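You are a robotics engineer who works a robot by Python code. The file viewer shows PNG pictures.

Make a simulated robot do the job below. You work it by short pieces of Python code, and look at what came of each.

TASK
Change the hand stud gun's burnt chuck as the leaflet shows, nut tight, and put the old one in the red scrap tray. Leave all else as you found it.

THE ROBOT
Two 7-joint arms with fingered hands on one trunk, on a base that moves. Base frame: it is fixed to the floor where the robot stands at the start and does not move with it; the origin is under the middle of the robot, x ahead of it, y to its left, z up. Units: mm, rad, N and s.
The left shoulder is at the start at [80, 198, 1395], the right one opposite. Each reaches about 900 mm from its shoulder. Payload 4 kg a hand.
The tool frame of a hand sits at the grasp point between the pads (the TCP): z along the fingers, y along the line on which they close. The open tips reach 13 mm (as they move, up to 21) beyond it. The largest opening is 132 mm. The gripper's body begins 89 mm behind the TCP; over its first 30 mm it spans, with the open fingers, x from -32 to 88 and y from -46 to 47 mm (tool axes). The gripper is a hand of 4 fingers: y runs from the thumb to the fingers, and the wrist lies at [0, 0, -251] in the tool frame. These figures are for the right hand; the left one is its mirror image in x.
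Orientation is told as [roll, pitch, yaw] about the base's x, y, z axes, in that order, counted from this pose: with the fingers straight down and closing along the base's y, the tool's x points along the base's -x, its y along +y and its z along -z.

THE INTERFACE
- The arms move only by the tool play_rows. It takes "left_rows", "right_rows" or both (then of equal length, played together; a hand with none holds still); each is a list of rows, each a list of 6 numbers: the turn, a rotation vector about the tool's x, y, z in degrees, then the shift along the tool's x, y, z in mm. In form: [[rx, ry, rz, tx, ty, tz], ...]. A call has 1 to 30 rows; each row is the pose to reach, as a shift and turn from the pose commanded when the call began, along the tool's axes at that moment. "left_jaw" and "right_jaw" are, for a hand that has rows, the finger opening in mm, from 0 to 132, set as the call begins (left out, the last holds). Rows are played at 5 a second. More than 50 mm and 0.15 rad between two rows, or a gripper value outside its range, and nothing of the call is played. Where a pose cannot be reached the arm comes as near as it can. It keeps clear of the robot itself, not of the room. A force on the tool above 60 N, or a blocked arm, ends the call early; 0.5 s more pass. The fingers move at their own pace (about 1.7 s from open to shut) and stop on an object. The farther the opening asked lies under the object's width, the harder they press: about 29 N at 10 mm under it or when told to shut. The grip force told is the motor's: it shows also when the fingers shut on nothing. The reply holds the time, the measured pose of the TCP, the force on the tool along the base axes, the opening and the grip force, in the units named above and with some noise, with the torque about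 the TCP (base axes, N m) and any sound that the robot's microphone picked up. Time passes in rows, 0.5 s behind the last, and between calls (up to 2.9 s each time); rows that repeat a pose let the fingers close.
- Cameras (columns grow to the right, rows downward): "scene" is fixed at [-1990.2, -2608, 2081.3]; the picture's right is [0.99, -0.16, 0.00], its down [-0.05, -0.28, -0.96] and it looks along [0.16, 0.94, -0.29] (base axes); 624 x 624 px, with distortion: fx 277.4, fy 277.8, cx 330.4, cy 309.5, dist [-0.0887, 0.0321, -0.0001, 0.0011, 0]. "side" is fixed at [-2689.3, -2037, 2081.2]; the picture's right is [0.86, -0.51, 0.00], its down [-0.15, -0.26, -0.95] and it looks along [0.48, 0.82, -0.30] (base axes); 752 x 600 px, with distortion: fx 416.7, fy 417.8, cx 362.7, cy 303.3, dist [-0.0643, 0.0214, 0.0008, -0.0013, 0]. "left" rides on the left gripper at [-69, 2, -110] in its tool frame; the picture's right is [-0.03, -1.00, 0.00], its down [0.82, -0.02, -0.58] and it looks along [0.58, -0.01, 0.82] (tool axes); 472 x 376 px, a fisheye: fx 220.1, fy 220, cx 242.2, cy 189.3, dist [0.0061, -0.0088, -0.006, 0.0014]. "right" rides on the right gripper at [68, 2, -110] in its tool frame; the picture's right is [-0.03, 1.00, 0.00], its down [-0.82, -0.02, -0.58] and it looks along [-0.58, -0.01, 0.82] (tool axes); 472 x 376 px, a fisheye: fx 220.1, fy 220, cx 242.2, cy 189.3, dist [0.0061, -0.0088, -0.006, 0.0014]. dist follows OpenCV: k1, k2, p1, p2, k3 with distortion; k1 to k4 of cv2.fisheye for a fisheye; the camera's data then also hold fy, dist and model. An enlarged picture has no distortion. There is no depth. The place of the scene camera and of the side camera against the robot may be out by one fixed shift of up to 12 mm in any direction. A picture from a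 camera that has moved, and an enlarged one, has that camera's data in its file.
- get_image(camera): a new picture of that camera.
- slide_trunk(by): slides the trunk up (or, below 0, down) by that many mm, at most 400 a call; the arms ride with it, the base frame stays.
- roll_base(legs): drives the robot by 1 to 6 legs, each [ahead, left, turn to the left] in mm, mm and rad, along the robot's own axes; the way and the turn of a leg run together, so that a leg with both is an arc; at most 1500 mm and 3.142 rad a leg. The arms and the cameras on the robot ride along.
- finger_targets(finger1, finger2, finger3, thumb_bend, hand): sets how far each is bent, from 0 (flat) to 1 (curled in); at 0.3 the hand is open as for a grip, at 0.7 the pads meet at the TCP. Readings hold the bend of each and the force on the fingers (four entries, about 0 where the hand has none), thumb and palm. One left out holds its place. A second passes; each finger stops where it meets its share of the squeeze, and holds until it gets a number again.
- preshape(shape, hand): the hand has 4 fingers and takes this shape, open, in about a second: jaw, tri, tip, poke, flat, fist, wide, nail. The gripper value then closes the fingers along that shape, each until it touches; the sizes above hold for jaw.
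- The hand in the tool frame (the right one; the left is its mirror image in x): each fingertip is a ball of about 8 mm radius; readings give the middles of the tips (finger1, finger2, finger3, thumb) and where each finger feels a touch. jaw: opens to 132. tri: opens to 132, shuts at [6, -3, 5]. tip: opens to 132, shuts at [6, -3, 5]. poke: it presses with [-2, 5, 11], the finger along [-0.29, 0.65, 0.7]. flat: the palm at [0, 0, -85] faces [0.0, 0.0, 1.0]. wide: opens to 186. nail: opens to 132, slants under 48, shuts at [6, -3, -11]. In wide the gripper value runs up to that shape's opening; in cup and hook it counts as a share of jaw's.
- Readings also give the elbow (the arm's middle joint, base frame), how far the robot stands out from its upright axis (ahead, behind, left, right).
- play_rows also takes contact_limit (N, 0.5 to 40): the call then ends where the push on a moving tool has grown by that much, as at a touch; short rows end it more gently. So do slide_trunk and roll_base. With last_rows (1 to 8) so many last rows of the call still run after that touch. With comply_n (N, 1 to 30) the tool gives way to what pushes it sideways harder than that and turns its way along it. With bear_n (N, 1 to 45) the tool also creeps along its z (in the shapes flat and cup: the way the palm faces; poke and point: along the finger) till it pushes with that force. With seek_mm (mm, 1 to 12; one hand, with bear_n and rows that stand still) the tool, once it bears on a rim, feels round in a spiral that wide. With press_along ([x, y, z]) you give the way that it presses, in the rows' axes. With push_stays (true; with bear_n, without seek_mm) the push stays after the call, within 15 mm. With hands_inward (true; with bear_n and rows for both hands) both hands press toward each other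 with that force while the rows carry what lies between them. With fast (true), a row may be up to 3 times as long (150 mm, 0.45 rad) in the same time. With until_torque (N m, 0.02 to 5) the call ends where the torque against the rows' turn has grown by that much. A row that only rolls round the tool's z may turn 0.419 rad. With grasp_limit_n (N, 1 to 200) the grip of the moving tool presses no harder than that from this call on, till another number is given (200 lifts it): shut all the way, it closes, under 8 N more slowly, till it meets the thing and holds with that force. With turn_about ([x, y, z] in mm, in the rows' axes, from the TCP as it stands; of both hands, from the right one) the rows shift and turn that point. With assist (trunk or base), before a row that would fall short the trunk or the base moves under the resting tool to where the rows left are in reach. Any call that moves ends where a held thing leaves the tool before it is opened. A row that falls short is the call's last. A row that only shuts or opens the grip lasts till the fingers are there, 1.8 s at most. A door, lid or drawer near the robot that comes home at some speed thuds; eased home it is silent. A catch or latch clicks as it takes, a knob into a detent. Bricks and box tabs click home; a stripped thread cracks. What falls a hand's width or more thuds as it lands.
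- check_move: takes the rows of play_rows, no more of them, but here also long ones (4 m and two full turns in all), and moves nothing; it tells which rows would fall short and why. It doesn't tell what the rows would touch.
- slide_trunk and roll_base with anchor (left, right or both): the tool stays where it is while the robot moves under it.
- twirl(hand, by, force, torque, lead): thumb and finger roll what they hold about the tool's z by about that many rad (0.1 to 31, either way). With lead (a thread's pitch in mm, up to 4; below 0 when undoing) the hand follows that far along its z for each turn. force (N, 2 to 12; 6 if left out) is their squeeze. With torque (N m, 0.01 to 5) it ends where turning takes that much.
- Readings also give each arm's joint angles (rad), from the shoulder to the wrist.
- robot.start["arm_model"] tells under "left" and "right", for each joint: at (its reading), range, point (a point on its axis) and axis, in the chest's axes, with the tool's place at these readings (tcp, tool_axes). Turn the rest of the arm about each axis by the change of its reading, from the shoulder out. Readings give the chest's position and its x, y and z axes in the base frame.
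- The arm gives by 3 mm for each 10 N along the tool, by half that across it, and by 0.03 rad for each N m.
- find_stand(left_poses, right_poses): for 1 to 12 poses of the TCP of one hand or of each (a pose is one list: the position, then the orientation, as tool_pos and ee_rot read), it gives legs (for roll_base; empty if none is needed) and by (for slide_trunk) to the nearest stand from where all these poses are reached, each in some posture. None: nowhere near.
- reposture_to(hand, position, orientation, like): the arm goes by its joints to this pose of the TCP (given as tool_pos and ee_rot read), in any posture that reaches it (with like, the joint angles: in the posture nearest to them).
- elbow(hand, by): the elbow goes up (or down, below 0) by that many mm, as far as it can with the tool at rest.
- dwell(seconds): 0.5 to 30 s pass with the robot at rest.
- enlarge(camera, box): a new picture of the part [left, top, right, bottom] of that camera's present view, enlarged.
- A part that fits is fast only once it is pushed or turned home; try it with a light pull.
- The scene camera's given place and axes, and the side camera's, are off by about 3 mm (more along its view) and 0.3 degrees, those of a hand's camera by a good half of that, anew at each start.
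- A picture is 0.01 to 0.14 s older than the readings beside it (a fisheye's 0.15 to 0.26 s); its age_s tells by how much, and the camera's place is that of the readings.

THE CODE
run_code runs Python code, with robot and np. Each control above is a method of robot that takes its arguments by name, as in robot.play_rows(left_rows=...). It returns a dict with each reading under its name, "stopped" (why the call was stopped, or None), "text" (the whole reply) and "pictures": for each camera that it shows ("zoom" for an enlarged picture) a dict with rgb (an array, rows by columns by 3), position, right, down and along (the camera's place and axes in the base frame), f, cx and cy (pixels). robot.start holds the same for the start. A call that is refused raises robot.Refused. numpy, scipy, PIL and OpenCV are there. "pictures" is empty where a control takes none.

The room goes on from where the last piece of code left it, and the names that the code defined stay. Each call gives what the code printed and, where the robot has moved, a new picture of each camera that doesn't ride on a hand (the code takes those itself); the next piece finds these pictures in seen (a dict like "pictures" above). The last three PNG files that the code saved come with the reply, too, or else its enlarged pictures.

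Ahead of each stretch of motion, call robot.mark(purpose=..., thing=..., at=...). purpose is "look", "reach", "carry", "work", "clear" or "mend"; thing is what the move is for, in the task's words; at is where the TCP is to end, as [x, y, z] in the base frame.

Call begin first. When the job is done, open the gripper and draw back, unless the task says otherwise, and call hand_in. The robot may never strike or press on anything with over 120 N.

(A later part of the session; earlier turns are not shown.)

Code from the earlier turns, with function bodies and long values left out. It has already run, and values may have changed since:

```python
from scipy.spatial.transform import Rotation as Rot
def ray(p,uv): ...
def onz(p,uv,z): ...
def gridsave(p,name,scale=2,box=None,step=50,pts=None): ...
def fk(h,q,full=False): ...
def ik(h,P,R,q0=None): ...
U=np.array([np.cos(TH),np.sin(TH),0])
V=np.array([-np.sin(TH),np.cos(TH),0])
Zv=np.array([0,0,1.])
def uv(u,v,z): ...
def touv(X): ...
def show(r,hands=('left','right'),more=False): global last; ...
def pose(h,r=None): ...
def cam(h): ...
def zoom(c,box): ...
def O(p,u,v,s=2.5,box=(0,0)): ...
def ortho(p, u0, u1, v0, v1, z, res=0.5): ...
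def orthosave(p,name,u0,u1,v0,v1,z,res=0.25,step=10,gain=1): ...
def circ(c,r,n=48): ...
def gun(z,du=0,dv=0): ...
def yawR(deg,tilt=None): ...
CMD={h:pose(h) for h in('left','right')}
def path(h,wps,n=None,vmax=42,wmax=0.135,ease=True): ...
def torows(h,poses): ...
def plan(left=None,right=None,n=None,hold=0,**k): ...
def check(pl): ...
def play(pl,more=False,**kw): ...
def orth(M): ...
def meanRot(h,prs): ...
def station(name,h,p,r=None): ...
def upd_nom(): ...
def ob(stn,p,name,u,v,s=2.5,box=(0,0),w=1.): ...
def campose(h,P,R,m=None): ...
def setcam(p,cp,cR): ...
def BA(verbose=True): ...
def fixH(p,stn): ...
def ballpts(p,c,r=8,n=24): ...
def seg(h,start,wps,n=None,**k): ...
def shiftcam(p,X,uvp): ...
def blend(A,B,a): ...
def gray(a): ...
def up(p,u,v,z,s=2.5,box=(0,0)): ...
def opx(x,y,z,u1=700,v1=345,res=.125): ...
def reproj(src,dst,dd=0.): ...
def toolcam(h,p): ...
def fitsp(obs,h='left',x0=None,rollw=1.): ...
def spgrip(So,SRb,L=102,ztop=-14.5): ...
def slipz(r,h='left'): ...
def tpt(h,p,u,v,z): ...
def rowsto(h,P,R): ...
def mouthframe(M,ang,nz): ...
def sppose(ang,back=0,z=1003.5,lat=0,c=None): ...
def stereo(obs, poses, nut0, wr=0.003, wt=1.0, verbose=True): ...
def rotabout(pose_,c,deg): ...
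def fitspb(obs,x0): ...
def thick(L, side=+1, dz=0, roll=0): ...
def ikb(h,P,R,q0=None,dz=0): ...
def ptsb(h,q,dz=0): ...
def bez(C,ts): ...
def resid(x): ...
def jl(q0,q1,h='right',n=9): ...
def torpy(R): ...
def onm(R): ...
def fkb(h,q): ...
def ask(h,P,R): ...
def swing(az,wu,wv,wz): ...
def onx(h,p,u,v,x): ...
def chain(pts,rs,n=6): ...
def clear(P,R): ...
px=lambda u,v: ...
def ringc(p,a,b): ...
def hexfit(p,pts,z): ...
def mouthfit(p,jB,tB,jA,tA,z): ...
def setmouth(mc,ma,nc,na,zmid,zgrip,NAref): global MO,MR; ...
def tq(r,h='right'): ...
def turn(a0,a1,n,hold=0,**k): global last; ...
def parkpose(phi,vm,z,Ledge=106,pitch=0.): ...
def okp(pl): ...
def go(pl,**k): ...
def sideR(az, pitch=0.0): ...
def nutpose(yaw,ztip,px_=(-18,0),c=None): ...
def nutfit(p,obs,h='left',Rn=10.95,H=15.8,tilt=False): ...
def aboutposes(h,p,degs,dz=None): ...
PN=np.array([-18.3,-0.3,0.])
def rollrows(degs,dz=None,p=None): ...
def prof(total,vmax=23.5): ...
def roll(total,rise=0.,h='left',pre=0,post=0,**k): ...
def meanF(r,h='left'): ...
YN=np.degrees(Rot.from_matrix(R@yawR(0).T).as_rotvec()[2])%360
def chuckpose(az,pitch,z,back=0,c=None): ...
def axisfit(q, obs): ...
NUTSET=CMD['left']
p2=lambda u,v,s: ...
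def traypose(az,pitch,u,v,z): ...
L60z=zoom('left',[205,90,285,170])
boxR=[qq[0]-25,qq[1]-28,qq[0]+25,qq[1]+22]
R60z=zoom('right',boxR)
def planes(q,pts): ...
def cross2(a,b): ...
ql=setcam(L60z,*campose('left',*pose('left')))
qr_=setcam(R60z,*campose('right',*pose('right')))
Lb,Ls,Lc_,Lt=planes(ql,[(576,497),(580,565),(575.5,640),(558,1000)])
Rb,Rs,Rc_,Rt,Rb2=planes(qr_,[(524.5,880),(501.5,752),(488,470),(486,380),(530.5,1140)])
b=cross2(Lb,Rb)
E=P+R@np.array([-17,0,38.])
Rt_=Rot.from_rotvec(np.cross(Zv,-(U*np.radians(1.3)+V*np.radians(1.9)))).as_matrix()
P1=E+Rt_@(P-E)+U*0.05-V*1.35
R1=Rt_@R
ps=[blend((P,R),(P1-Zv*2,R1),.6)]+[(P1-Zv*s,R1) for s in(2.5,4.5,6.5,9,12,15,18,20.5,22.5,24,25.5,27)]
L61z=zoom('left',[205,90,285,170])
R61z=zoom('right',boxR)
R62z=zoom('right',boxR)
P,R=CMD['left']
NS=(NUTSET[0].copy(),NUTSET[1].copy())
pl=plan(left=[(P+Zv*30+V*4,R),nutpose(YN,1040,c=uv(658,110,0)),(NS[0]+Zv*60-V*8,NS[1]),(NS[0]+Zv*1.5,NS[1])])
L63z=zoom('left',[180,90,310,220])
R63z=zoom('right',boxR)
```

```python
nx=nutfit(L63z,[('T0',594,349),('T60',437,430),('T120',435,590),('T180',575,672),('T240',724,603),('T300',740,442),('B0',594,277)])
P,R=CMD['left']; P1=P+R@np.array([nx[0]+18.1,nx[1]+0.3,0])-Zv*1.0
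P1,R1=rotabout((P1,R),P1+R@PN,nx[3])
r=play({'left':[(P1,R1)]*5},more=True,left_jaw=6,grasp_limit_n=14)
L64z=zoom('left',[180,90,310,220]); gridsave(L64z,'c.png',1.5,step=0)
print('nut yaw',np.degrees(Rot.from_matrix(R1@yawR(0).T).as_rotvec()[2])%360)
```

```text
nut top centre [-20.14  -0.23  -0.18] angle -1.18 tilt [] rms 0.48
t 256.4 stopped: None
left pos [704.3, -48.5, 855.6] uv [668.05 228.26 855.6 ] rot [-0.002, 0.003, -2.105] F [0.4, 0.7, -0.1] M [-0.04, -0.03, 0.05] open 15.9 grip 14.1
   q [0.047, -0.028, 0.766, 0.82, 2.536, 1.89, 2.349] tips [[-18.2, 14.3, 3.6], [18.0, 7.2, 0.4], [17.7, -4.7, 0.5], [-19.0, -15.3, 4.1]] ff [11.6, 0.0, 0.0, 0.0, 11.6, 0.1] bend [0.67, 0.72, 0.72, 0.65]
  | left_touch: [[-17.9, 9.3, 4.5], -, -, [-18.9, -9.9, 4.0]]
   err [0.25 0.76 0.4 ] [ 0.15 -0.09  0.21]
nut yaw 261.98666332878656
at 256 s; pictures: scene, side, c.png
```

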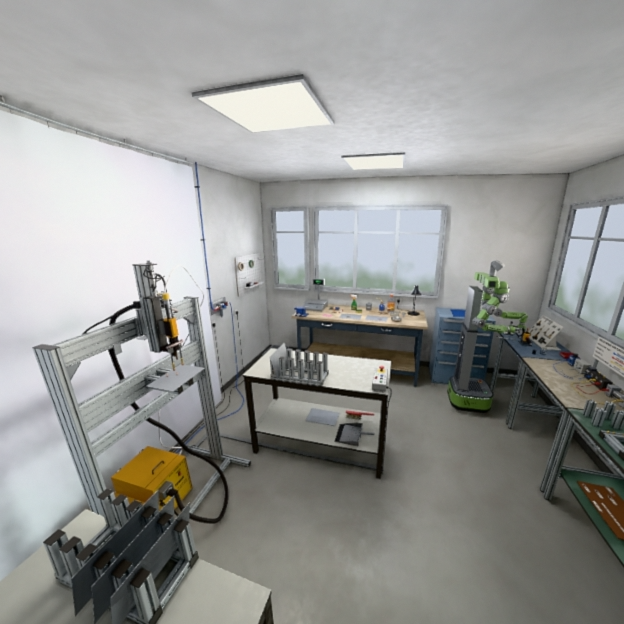

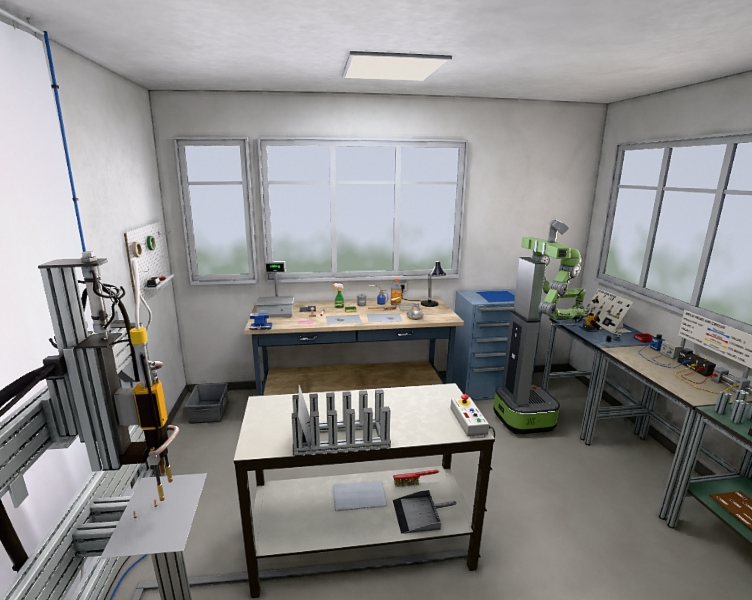

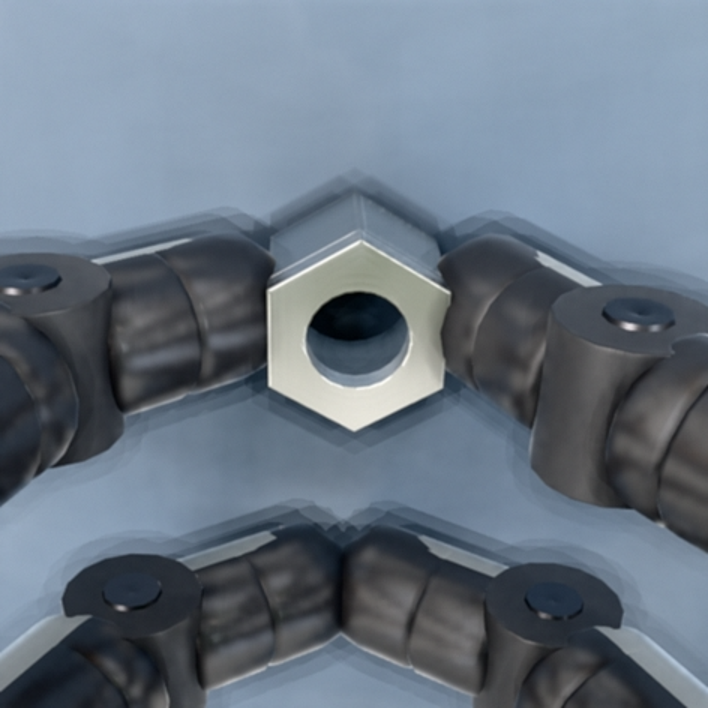

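```python
P,R=CMD['left']
pl=plan(left=[(P+Zv*40,R),nutpose(YN,1010,c=uv(660,175,0)),nutpose(YN,1062,c=uv(655,80,0)),nutpose(YN,1060,c=gun(0,0,5)),nutpose(YN,1050)],n=14)
robot.mark(purpose='carry',thing='chuck nut onto the gun',at=[float(x) for x in nutpose(YN,1008)[0]])
r=go(pl,more=True)
L65z=zoom('left',[205,95,285,175]); gridsave(L65z,'a.png',2.5,step=0)
boxR2=[boxR[0],boxR[1]-10,boxR[2],boxR[3]-10]
R65z=zoom('right',boxR2); gridsave(R65z,'b.png',2.5,step=0)
```

```text
14 rows: every row is in reach
t 259.6 stopped: None
left pos [622.3, -207.3, 1055.8] uv [ 654.     50.09 1055.8 ] rot [0.003, 0.002, -2.089] F [0.4, -0.2, 0.0] M [-0.01, -0.01, 0.01] open 14.7 grip 13.7
   q [-0.354, -0.049, 1.21, 0.841, 2.028, 2.658, 2.26] tips [[-17.7, 15.1, 3.4], [18.2, 5.6, 2.2], [17.3, -4.5, 2.3], [-19.0, -15.3, 4.1]] ff [11.9, 0.0, 0.0, 0.0, 11.9, 0.0] bend [0.66, 0.72, 0.72, 0.65]
  | left_touch: [[-17.4, 9.5, 3.3], -, -, [-18.8, -9.4, 3.5]]
   err [-2.    0.51  0.8 ] [ 0.01 -0.21 -0.18]
at 260 s; pictures: scene, side, a.png, b.png
```

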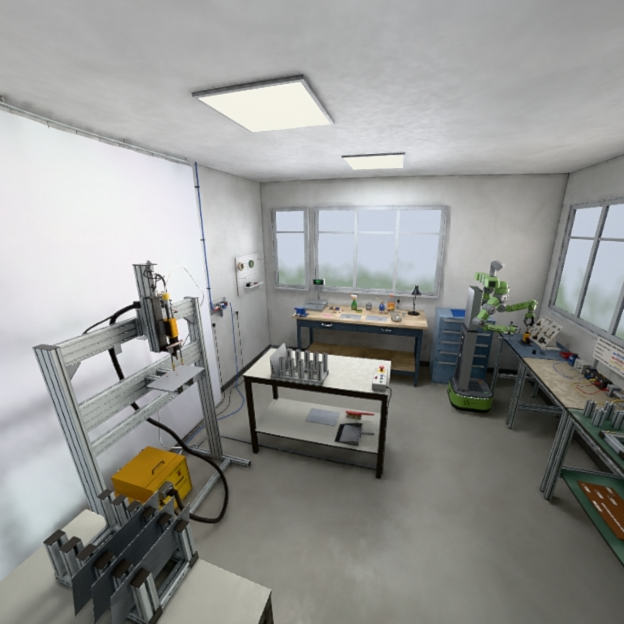

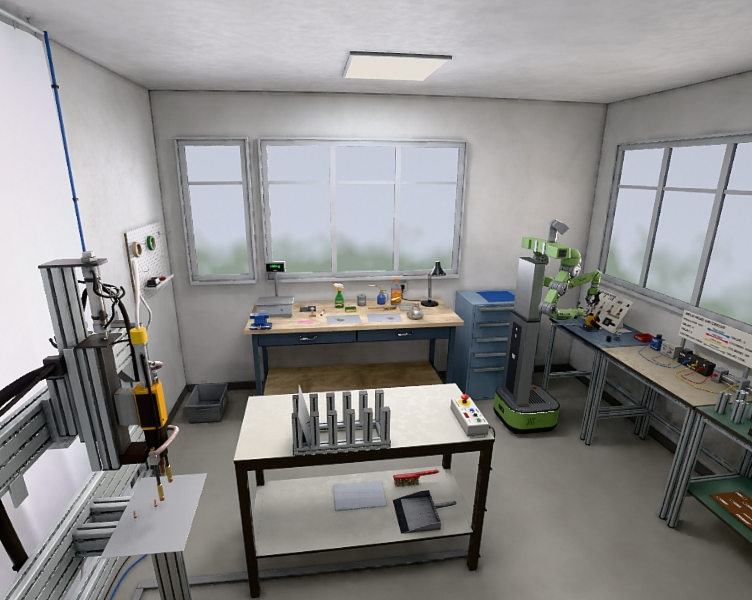

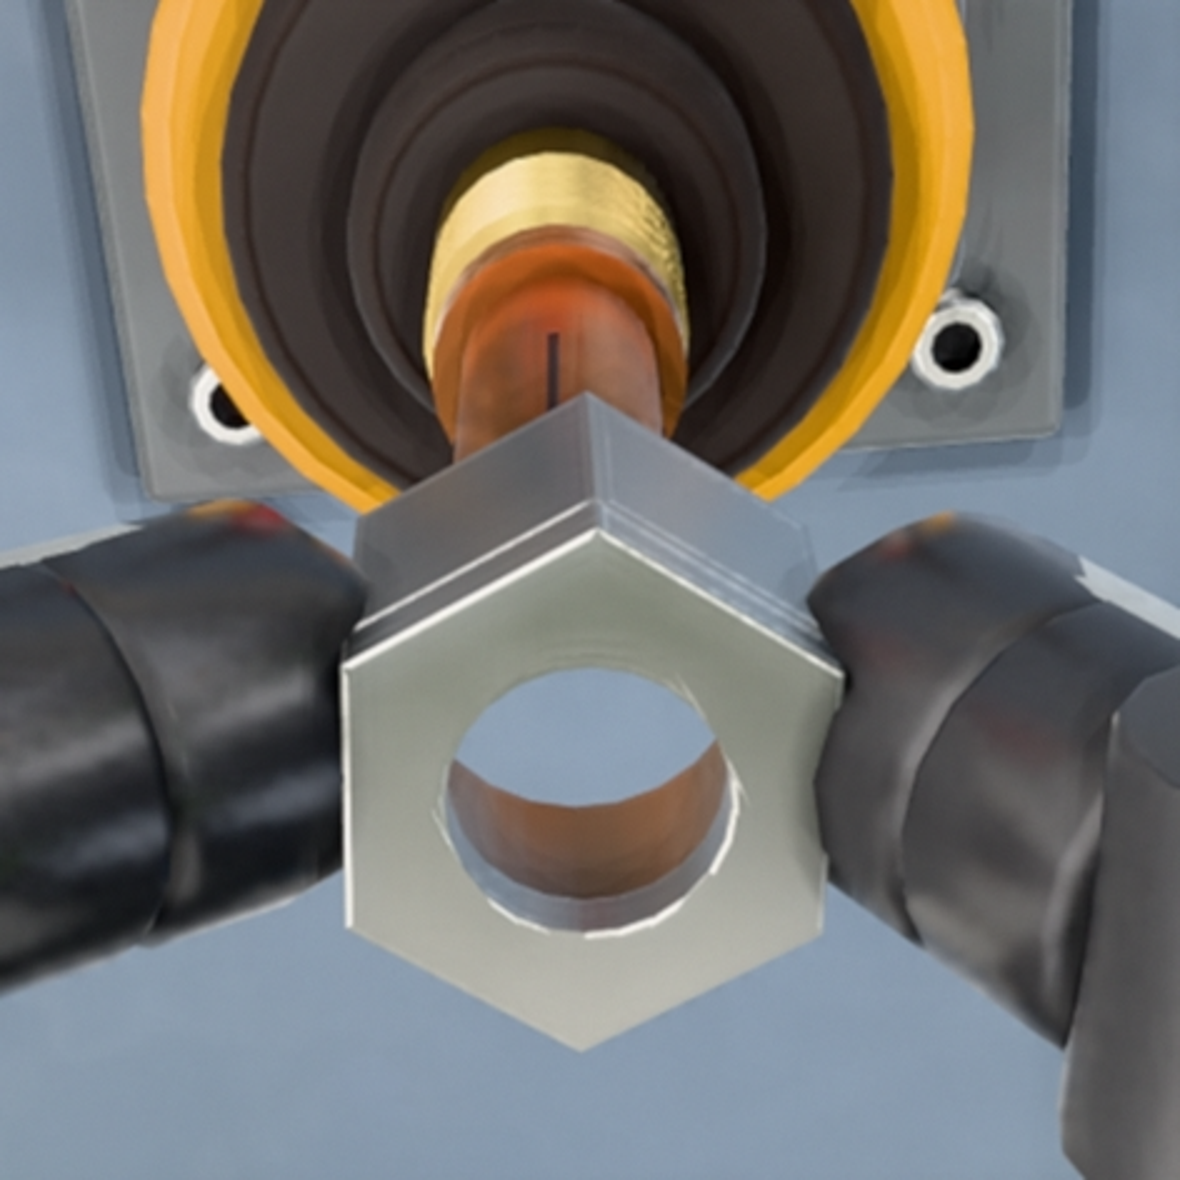

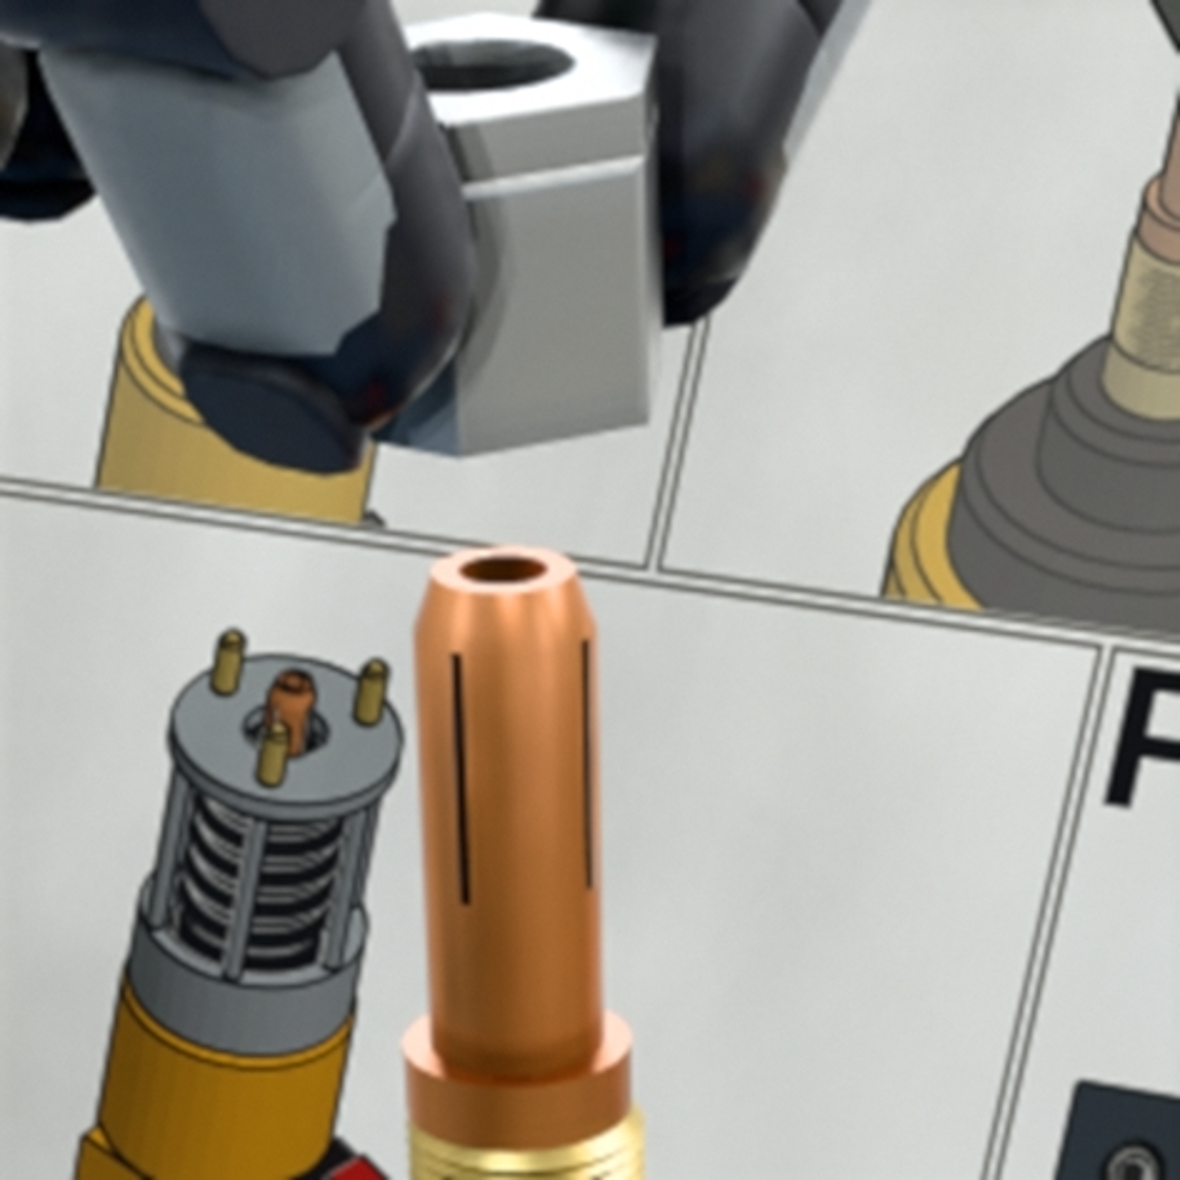

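```python
nx=nutfit(L65z,[('T0',597,529),('T60',343,668),('T120',347,925),('T180',582,1051),('T240',822,930),('T300',843,677),('B0',587,392),('B60',358,517),('B300',806,526)],tilt=True)
ql=setcam(L65z,*campose('left',*pose('left'))); qr_=setcam(R65z,*campose('right',*pose('right')))
Lb,Ln,Lch=planes(ql,[(557,325),(589,800),(558,420)]); Rb,Rn,Rch=planes(qr_,[(526,1150),(489,64),(503,569)])
b=cross2(Lb,Rb); print('brass',b,'nut',cross2(Ln,Rn)-b,'chuck',cross2(Lch,Rch)-b)
P,R=pose('left'); print('nut by own camera',touv(P+R@nx[:3]), 'brass by own camera',touv(onz(ql,px(557,325),1003.5)))
for n,p_ in(('chuck top',(503,569)),('nut top',(489,64))):
    o,d=ray(qr_,px(*p_)); t=(uv(*b,0)-o)[:2]@d[:2]/(d[:2]@d[:2]); print(n,(o+d*t)[2])
```

```text
nut top centre [-17.75  -0.58  -2.06] angle 0.3 tilt [-1.12 -0.81] rms 0.51
brass [652.84  32.87] nut [-1.56 -0.39] chuck [-0.08  0.44]
nut by own camera [ 651.29   32.54 1057.82] brass by own camera [ 652.5    29.63 1003.5 ]
chuck top 1033.7602784549404
nut top 1059.0405154437271
at 260 s; pictures: none, as the robot has not moved
```

```python
P,R=CMD['left']; P1=P+U*1.5+V*0.45
ps=[(P1-Zv*s,R) for s in(2,5,9,13,17,21,25,29,32,35,37.5,39.5,41,42.5,44,45.5)]
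r=go({'left':ps},more=True,contact_limit=5)
L66z=zoom('left',[180,90,310,220]); gridsave(L66z,'a.png',2.5,step=0)
R66z=zoom('right',boxR); gridsave(R66z,'b.png',2,step=0)
```

```text
16 rows: every row is in reach
t 263.2 stopped: stopped in row 15 (left hand): the force on the tool changed by as much as was asked; the commanded pose now lies on the row's line, as far along as the tool got
left pos [624.6, -207.0, 1017.0] uv [ 656.01   51.26 1017.  ] rot [0.004, 0.0, -2.089] F [-0.9, -0.8, 1.1] M [0.02, 0.06, 0.01] open 15.0 grip 14.5
   q [-0.349, -0.024, 1.038, 0.939, 2.126, 2.539, 2.353] tips [[-17.7, 15.1, 3.4], [18.2, 5.6, 2.2], [17.3, -4.5, 2.3], [-19.6, -14.2, 3.9]] ff [13.0, 0.0, 0.1, 0.0, 13.2, 0.1] bend [0.66, 0.72, 0.72, 0.65]
  | left_touch: [[-17.8, 9.8, 4.0], -, -, [-18.9, -8.7, 3.7]]
at 263 s; pictures: scene, side, a.png, b.png
```

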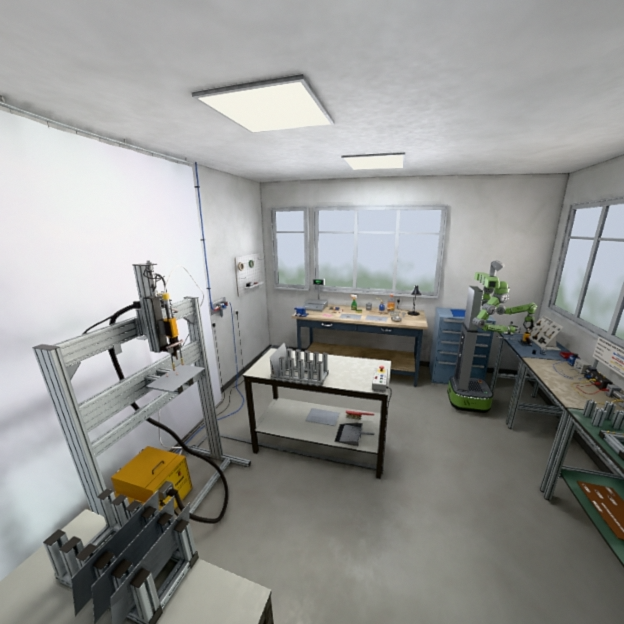

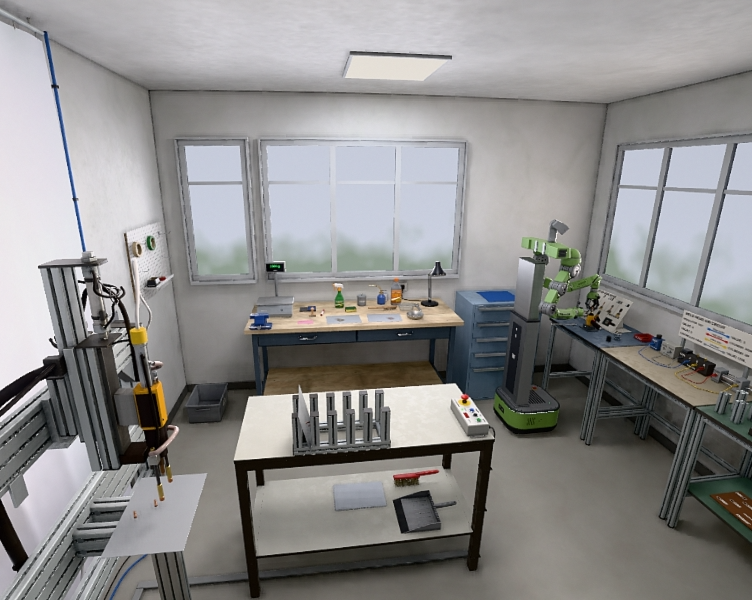

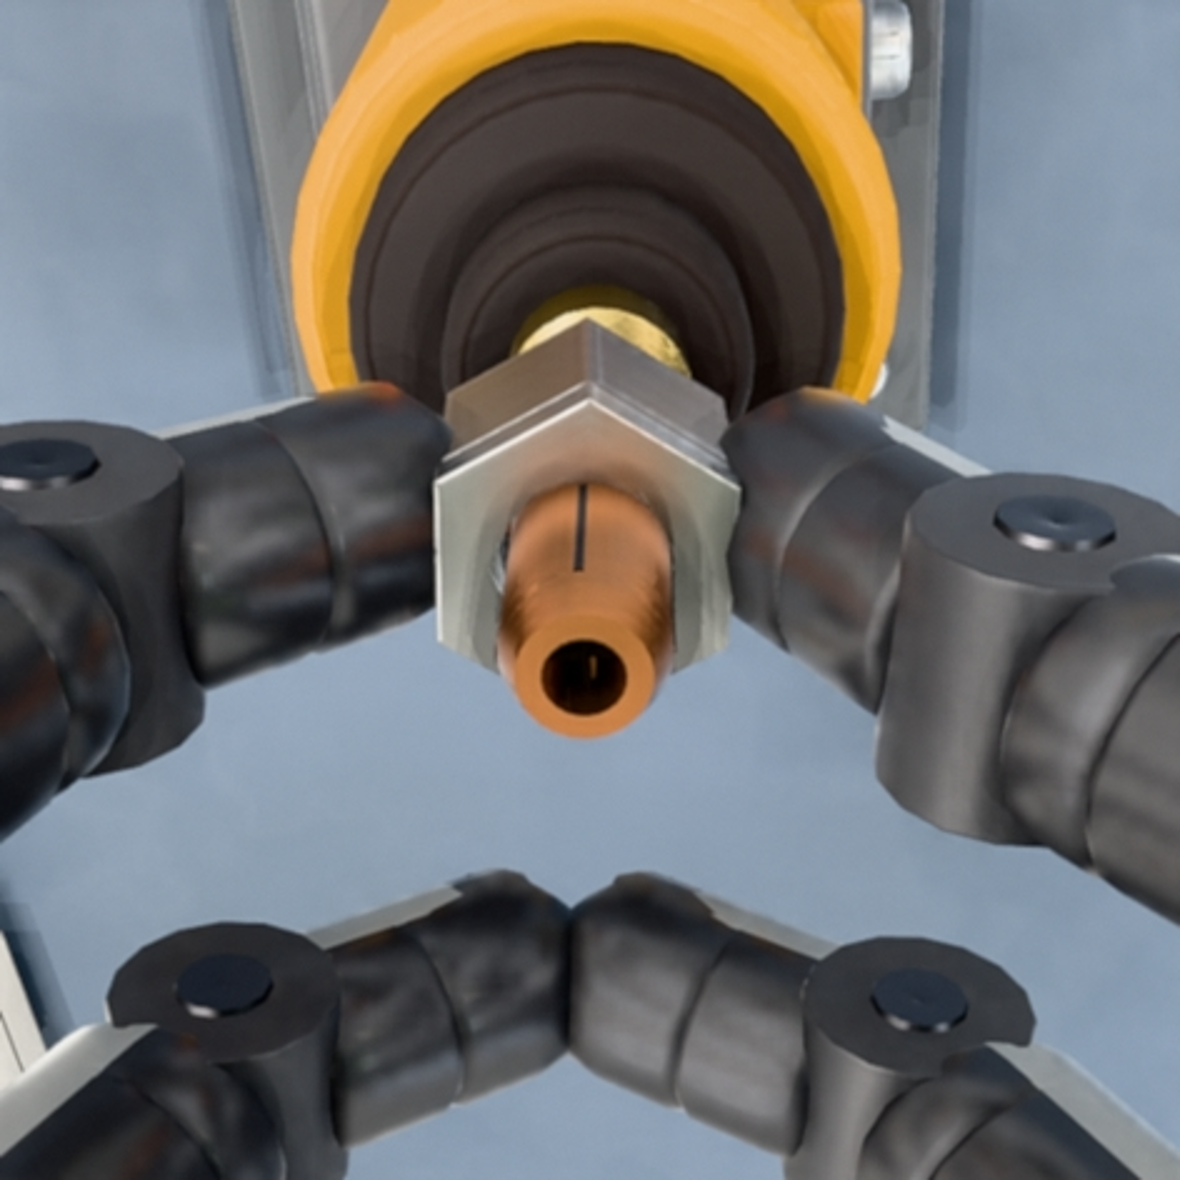

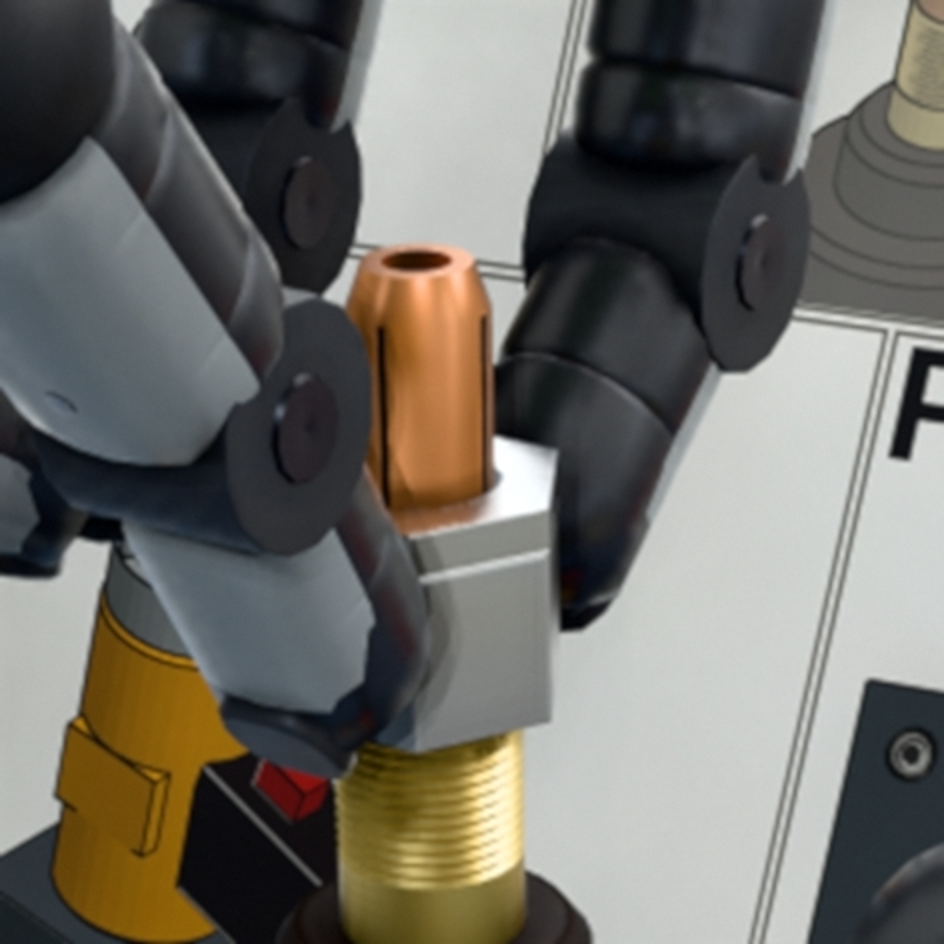

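```python
nx=nutfit(L66z,[('T0',589,400),('T60',436,482),('T120',440,642),('T240',728,648),('T300',741,488),('B0',588,319),('B60',447,394),('B300',723,399)],tilt=True)
ql=setcam(L66z,*campose('left',*pose('left'))); qr_=setcam(R66z,*campose('right',*pose('right')))
Lb,Ln,Lch=planes(ql,[(598,345),(586,563),(584,677)]); Rb,Rch=planes(qr_,[(432.5*1.25,880*1.25),(418*1.25,260*1.25)])
b=cross2(Lb,Rb); print('brass',b,'chuck top',cross2(Lch,Rch)-b)
P,R=pose('left'); Xn=P+R@nx[:3]
# the nut's near bottom corner in the right view fixes the other direction
cn=[Xn+R@Rot.from_rotvec([nx[4],nx[5],0]).apply([-10.95*np.cos(np.radians(a+nx[3])),10.95*np.sin(np.radians(a+nx[3])),15.8]) for a in(300,0)]
o1=planes(qr_,[(415*1.25,752*1.25),(551*1.25,720*1.25)])
dR=np.mean([o[1]-o[0]@touv(c_)[:2] for o,c_ in zip(o1,cn)]); cb=Xn+R@Rot.from_rotvec([nx[4],nx[5],0]).apply([0,0,15.8])
Lbn=(Lb[0],Lb[0]@touv(cb)[:2]); Rbn=(Rb[0],Rb[0]@touv(cb)[:2]+dR); off=cross2(Lbn,Rbn)-b; print('nut bottom off',off,touv(cb))
```

```text
nut top centre [-17.96  -0.38  -2.73] angle 0.5 tilt [-0.2  -0.18] rms 0.35
brass [652.26  32.15] chuck top [1.29 0.64]
nut bottom off [1.29 0.67] [ 653.58   33.41 1003.93]
at 263 s; pictures: none, as the robot has not moved
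```

```python
P,R=CMD['left']; P1=P-U*1.3-V*0.65
ps=[(P1+Zv*0.5,R)]+[(P1-Zv*s,R) for s in(0,1.2,2.4,3.6,4.8,6)]
r=go({'left':ps},more=True,contact_limit=5)
L67z=zoom('left',[180,90,310,220]); gridsave(L67z,'a.png',2.5,step=0)
R67z=zoom('right',boxR); gridsave(R67z,'b.png',2,step=0)
```

```text
7 rows: every row is in reach
t 265.4 stopped: stopped in row 7 (left hand): the force on the tool changed by as much as was asked; the commanded pose now lies on the row's line, as far along as the tool got
left pos [623.2, -207.2, 1011.5] uv [ 654.8    50.53 1011.5 ] rot [0.004, 0.0, -2.089] F [0.9, 0.4, 2.0] M [-0.04, 0.02, -0.02] open 15.4 grip 14.2
   q [-0.351, -0.028, 1.021, 0.955, 2.136, 2.527, 2.367] tips [[-17.7, 15.1, 3.4], [18.2, 5.6, 2.2], [17.3, -4.5, 2.3], [-19.6, -14.2, 3.9]] ff [13.2, 0.0, 0.1, 0.0, 12.7, 0.1] bend [0.66, 0.72, 0.72, 0.65]
  | left_touch: [[-17.4, 10.1, 4.2], -, -, [-19.1, -9.4, 5.0]]
at 265 s; pictures: scene, side, a.png, b.png
```

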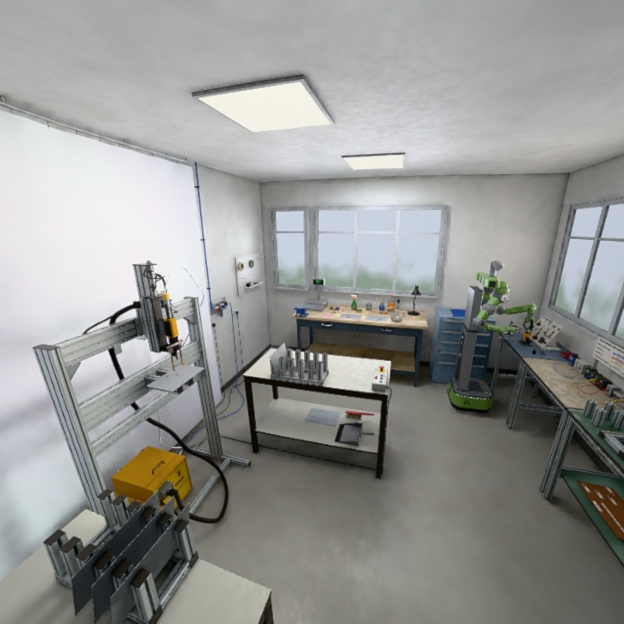

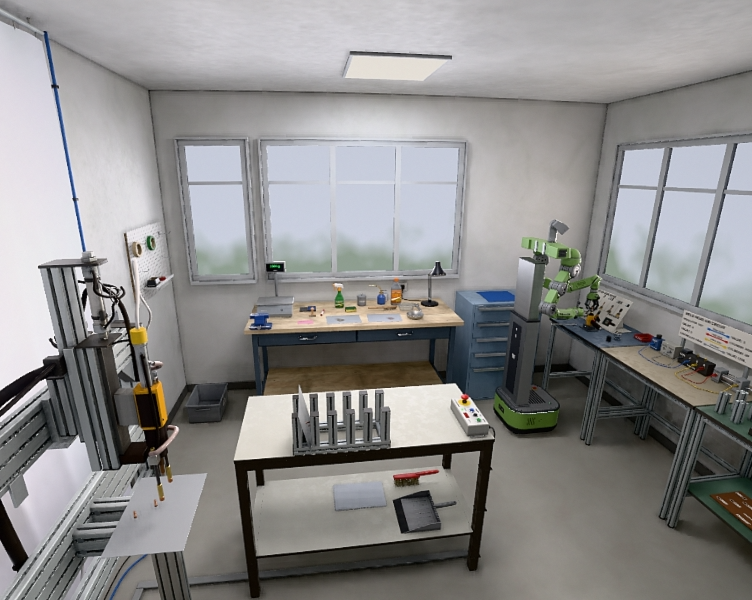

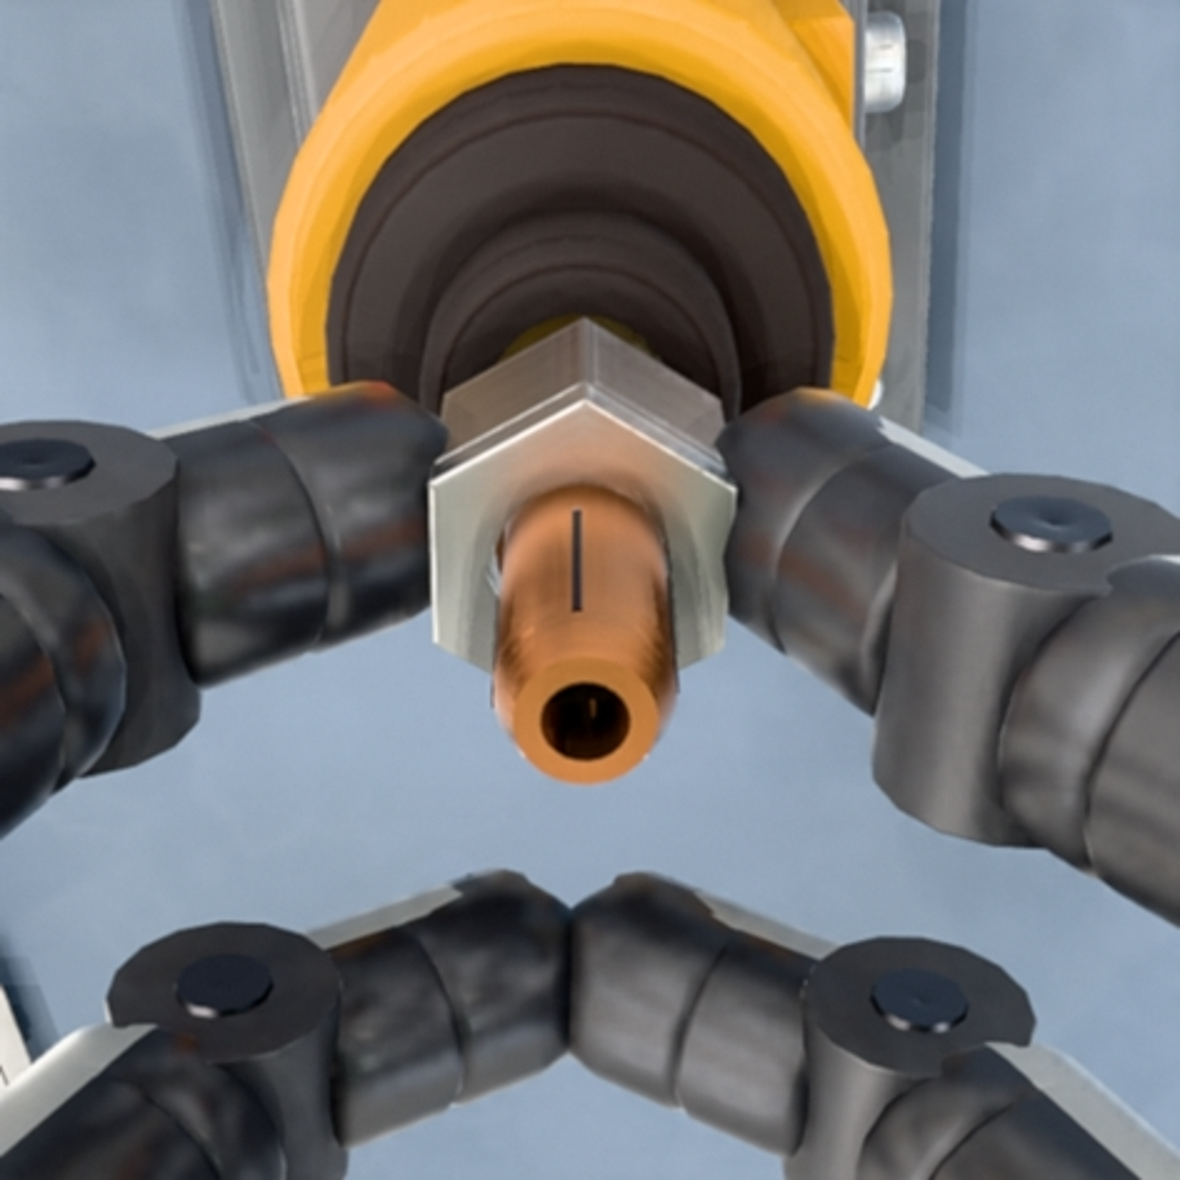

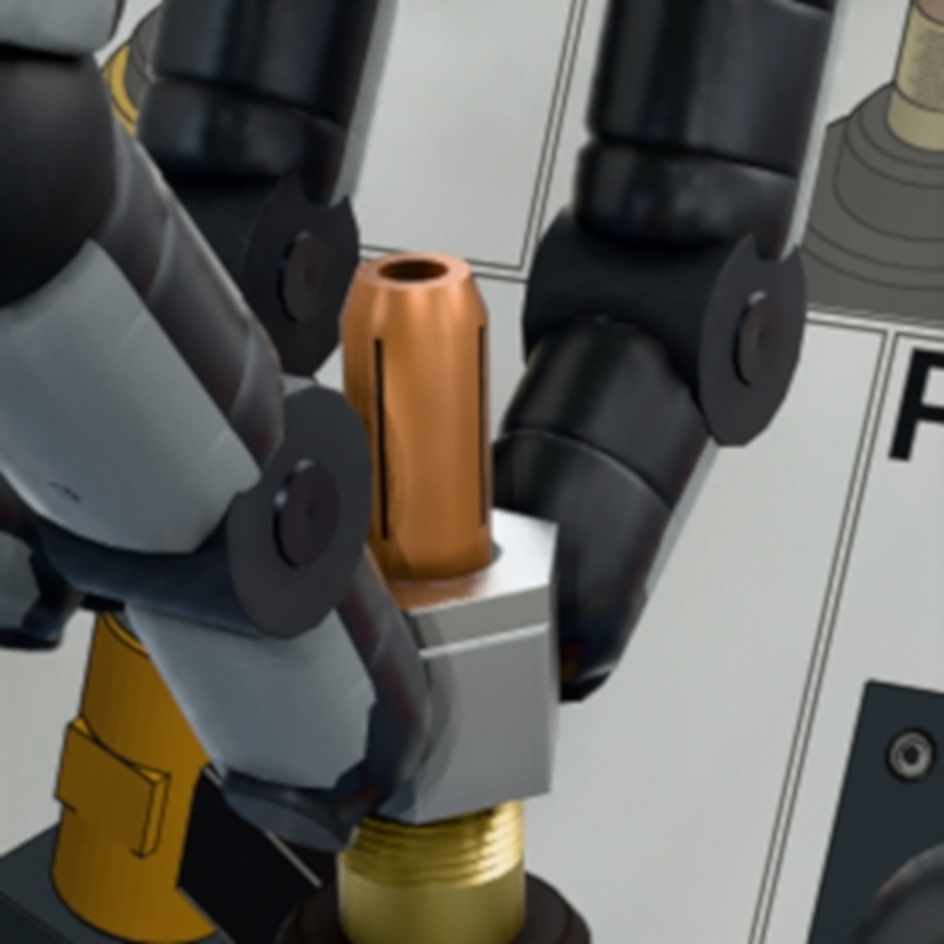

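```python
PN=np.array([-18.0,-0.2,0.])
robot.mark(purpose='work',thing='screw the chuck nut on',at=[float(x) for x in CMD['left'][0]-Zv*3.4])
print(robot.check_move(left_rows=rollrows(prof(-300)))['text'].split('\n')[0])
r=roll(-300,-1.6,post=2); print(meanF(r))
L68z=zoom('left',[180,90,310,220]); gridsave(L68z,'a.png',2.5,step=0)
R68z=zoom('right',boxR); gridsave(R68z,'b.png',2,step=0)
```

```text
every row is in reach
t 269.3 stopped: None
left pos [606.8, -208.5, 1011.2] uv [ 640.18   42.98 1011.2 ] rot [0.004, -0.006, -1.042] F [1.0, -1.1, 4.0] M [-0.05, -0.07, 0.02] open 15.3 grip 14.4
   q [-0.382, -0.23, 1.525, 0.475, 2.36, 2.199, -2.611] tips [[-17.7, 14.5, 4.5], [18.2, 5.6, 2.2], [17.3, -4.5, 2.3], [-19.6, -14.2, 3.9]] ff [13.1, 0.0, 0.0, 0.0, 12.2, 0.0] bend [0.66, 0.72, 0.72, 0.65]
  | left_touch: [[-18.5, 9.3, 5.4], -, -, [-19.3, -9.0, 4.4]]
   err [ 2.02 -0.67  1.3 ] [-0.3  -0.17 -0.01]
[ 1.67 -0.78  3.98]
at 269 s; pictures: scene, side, a.png, b.png
```

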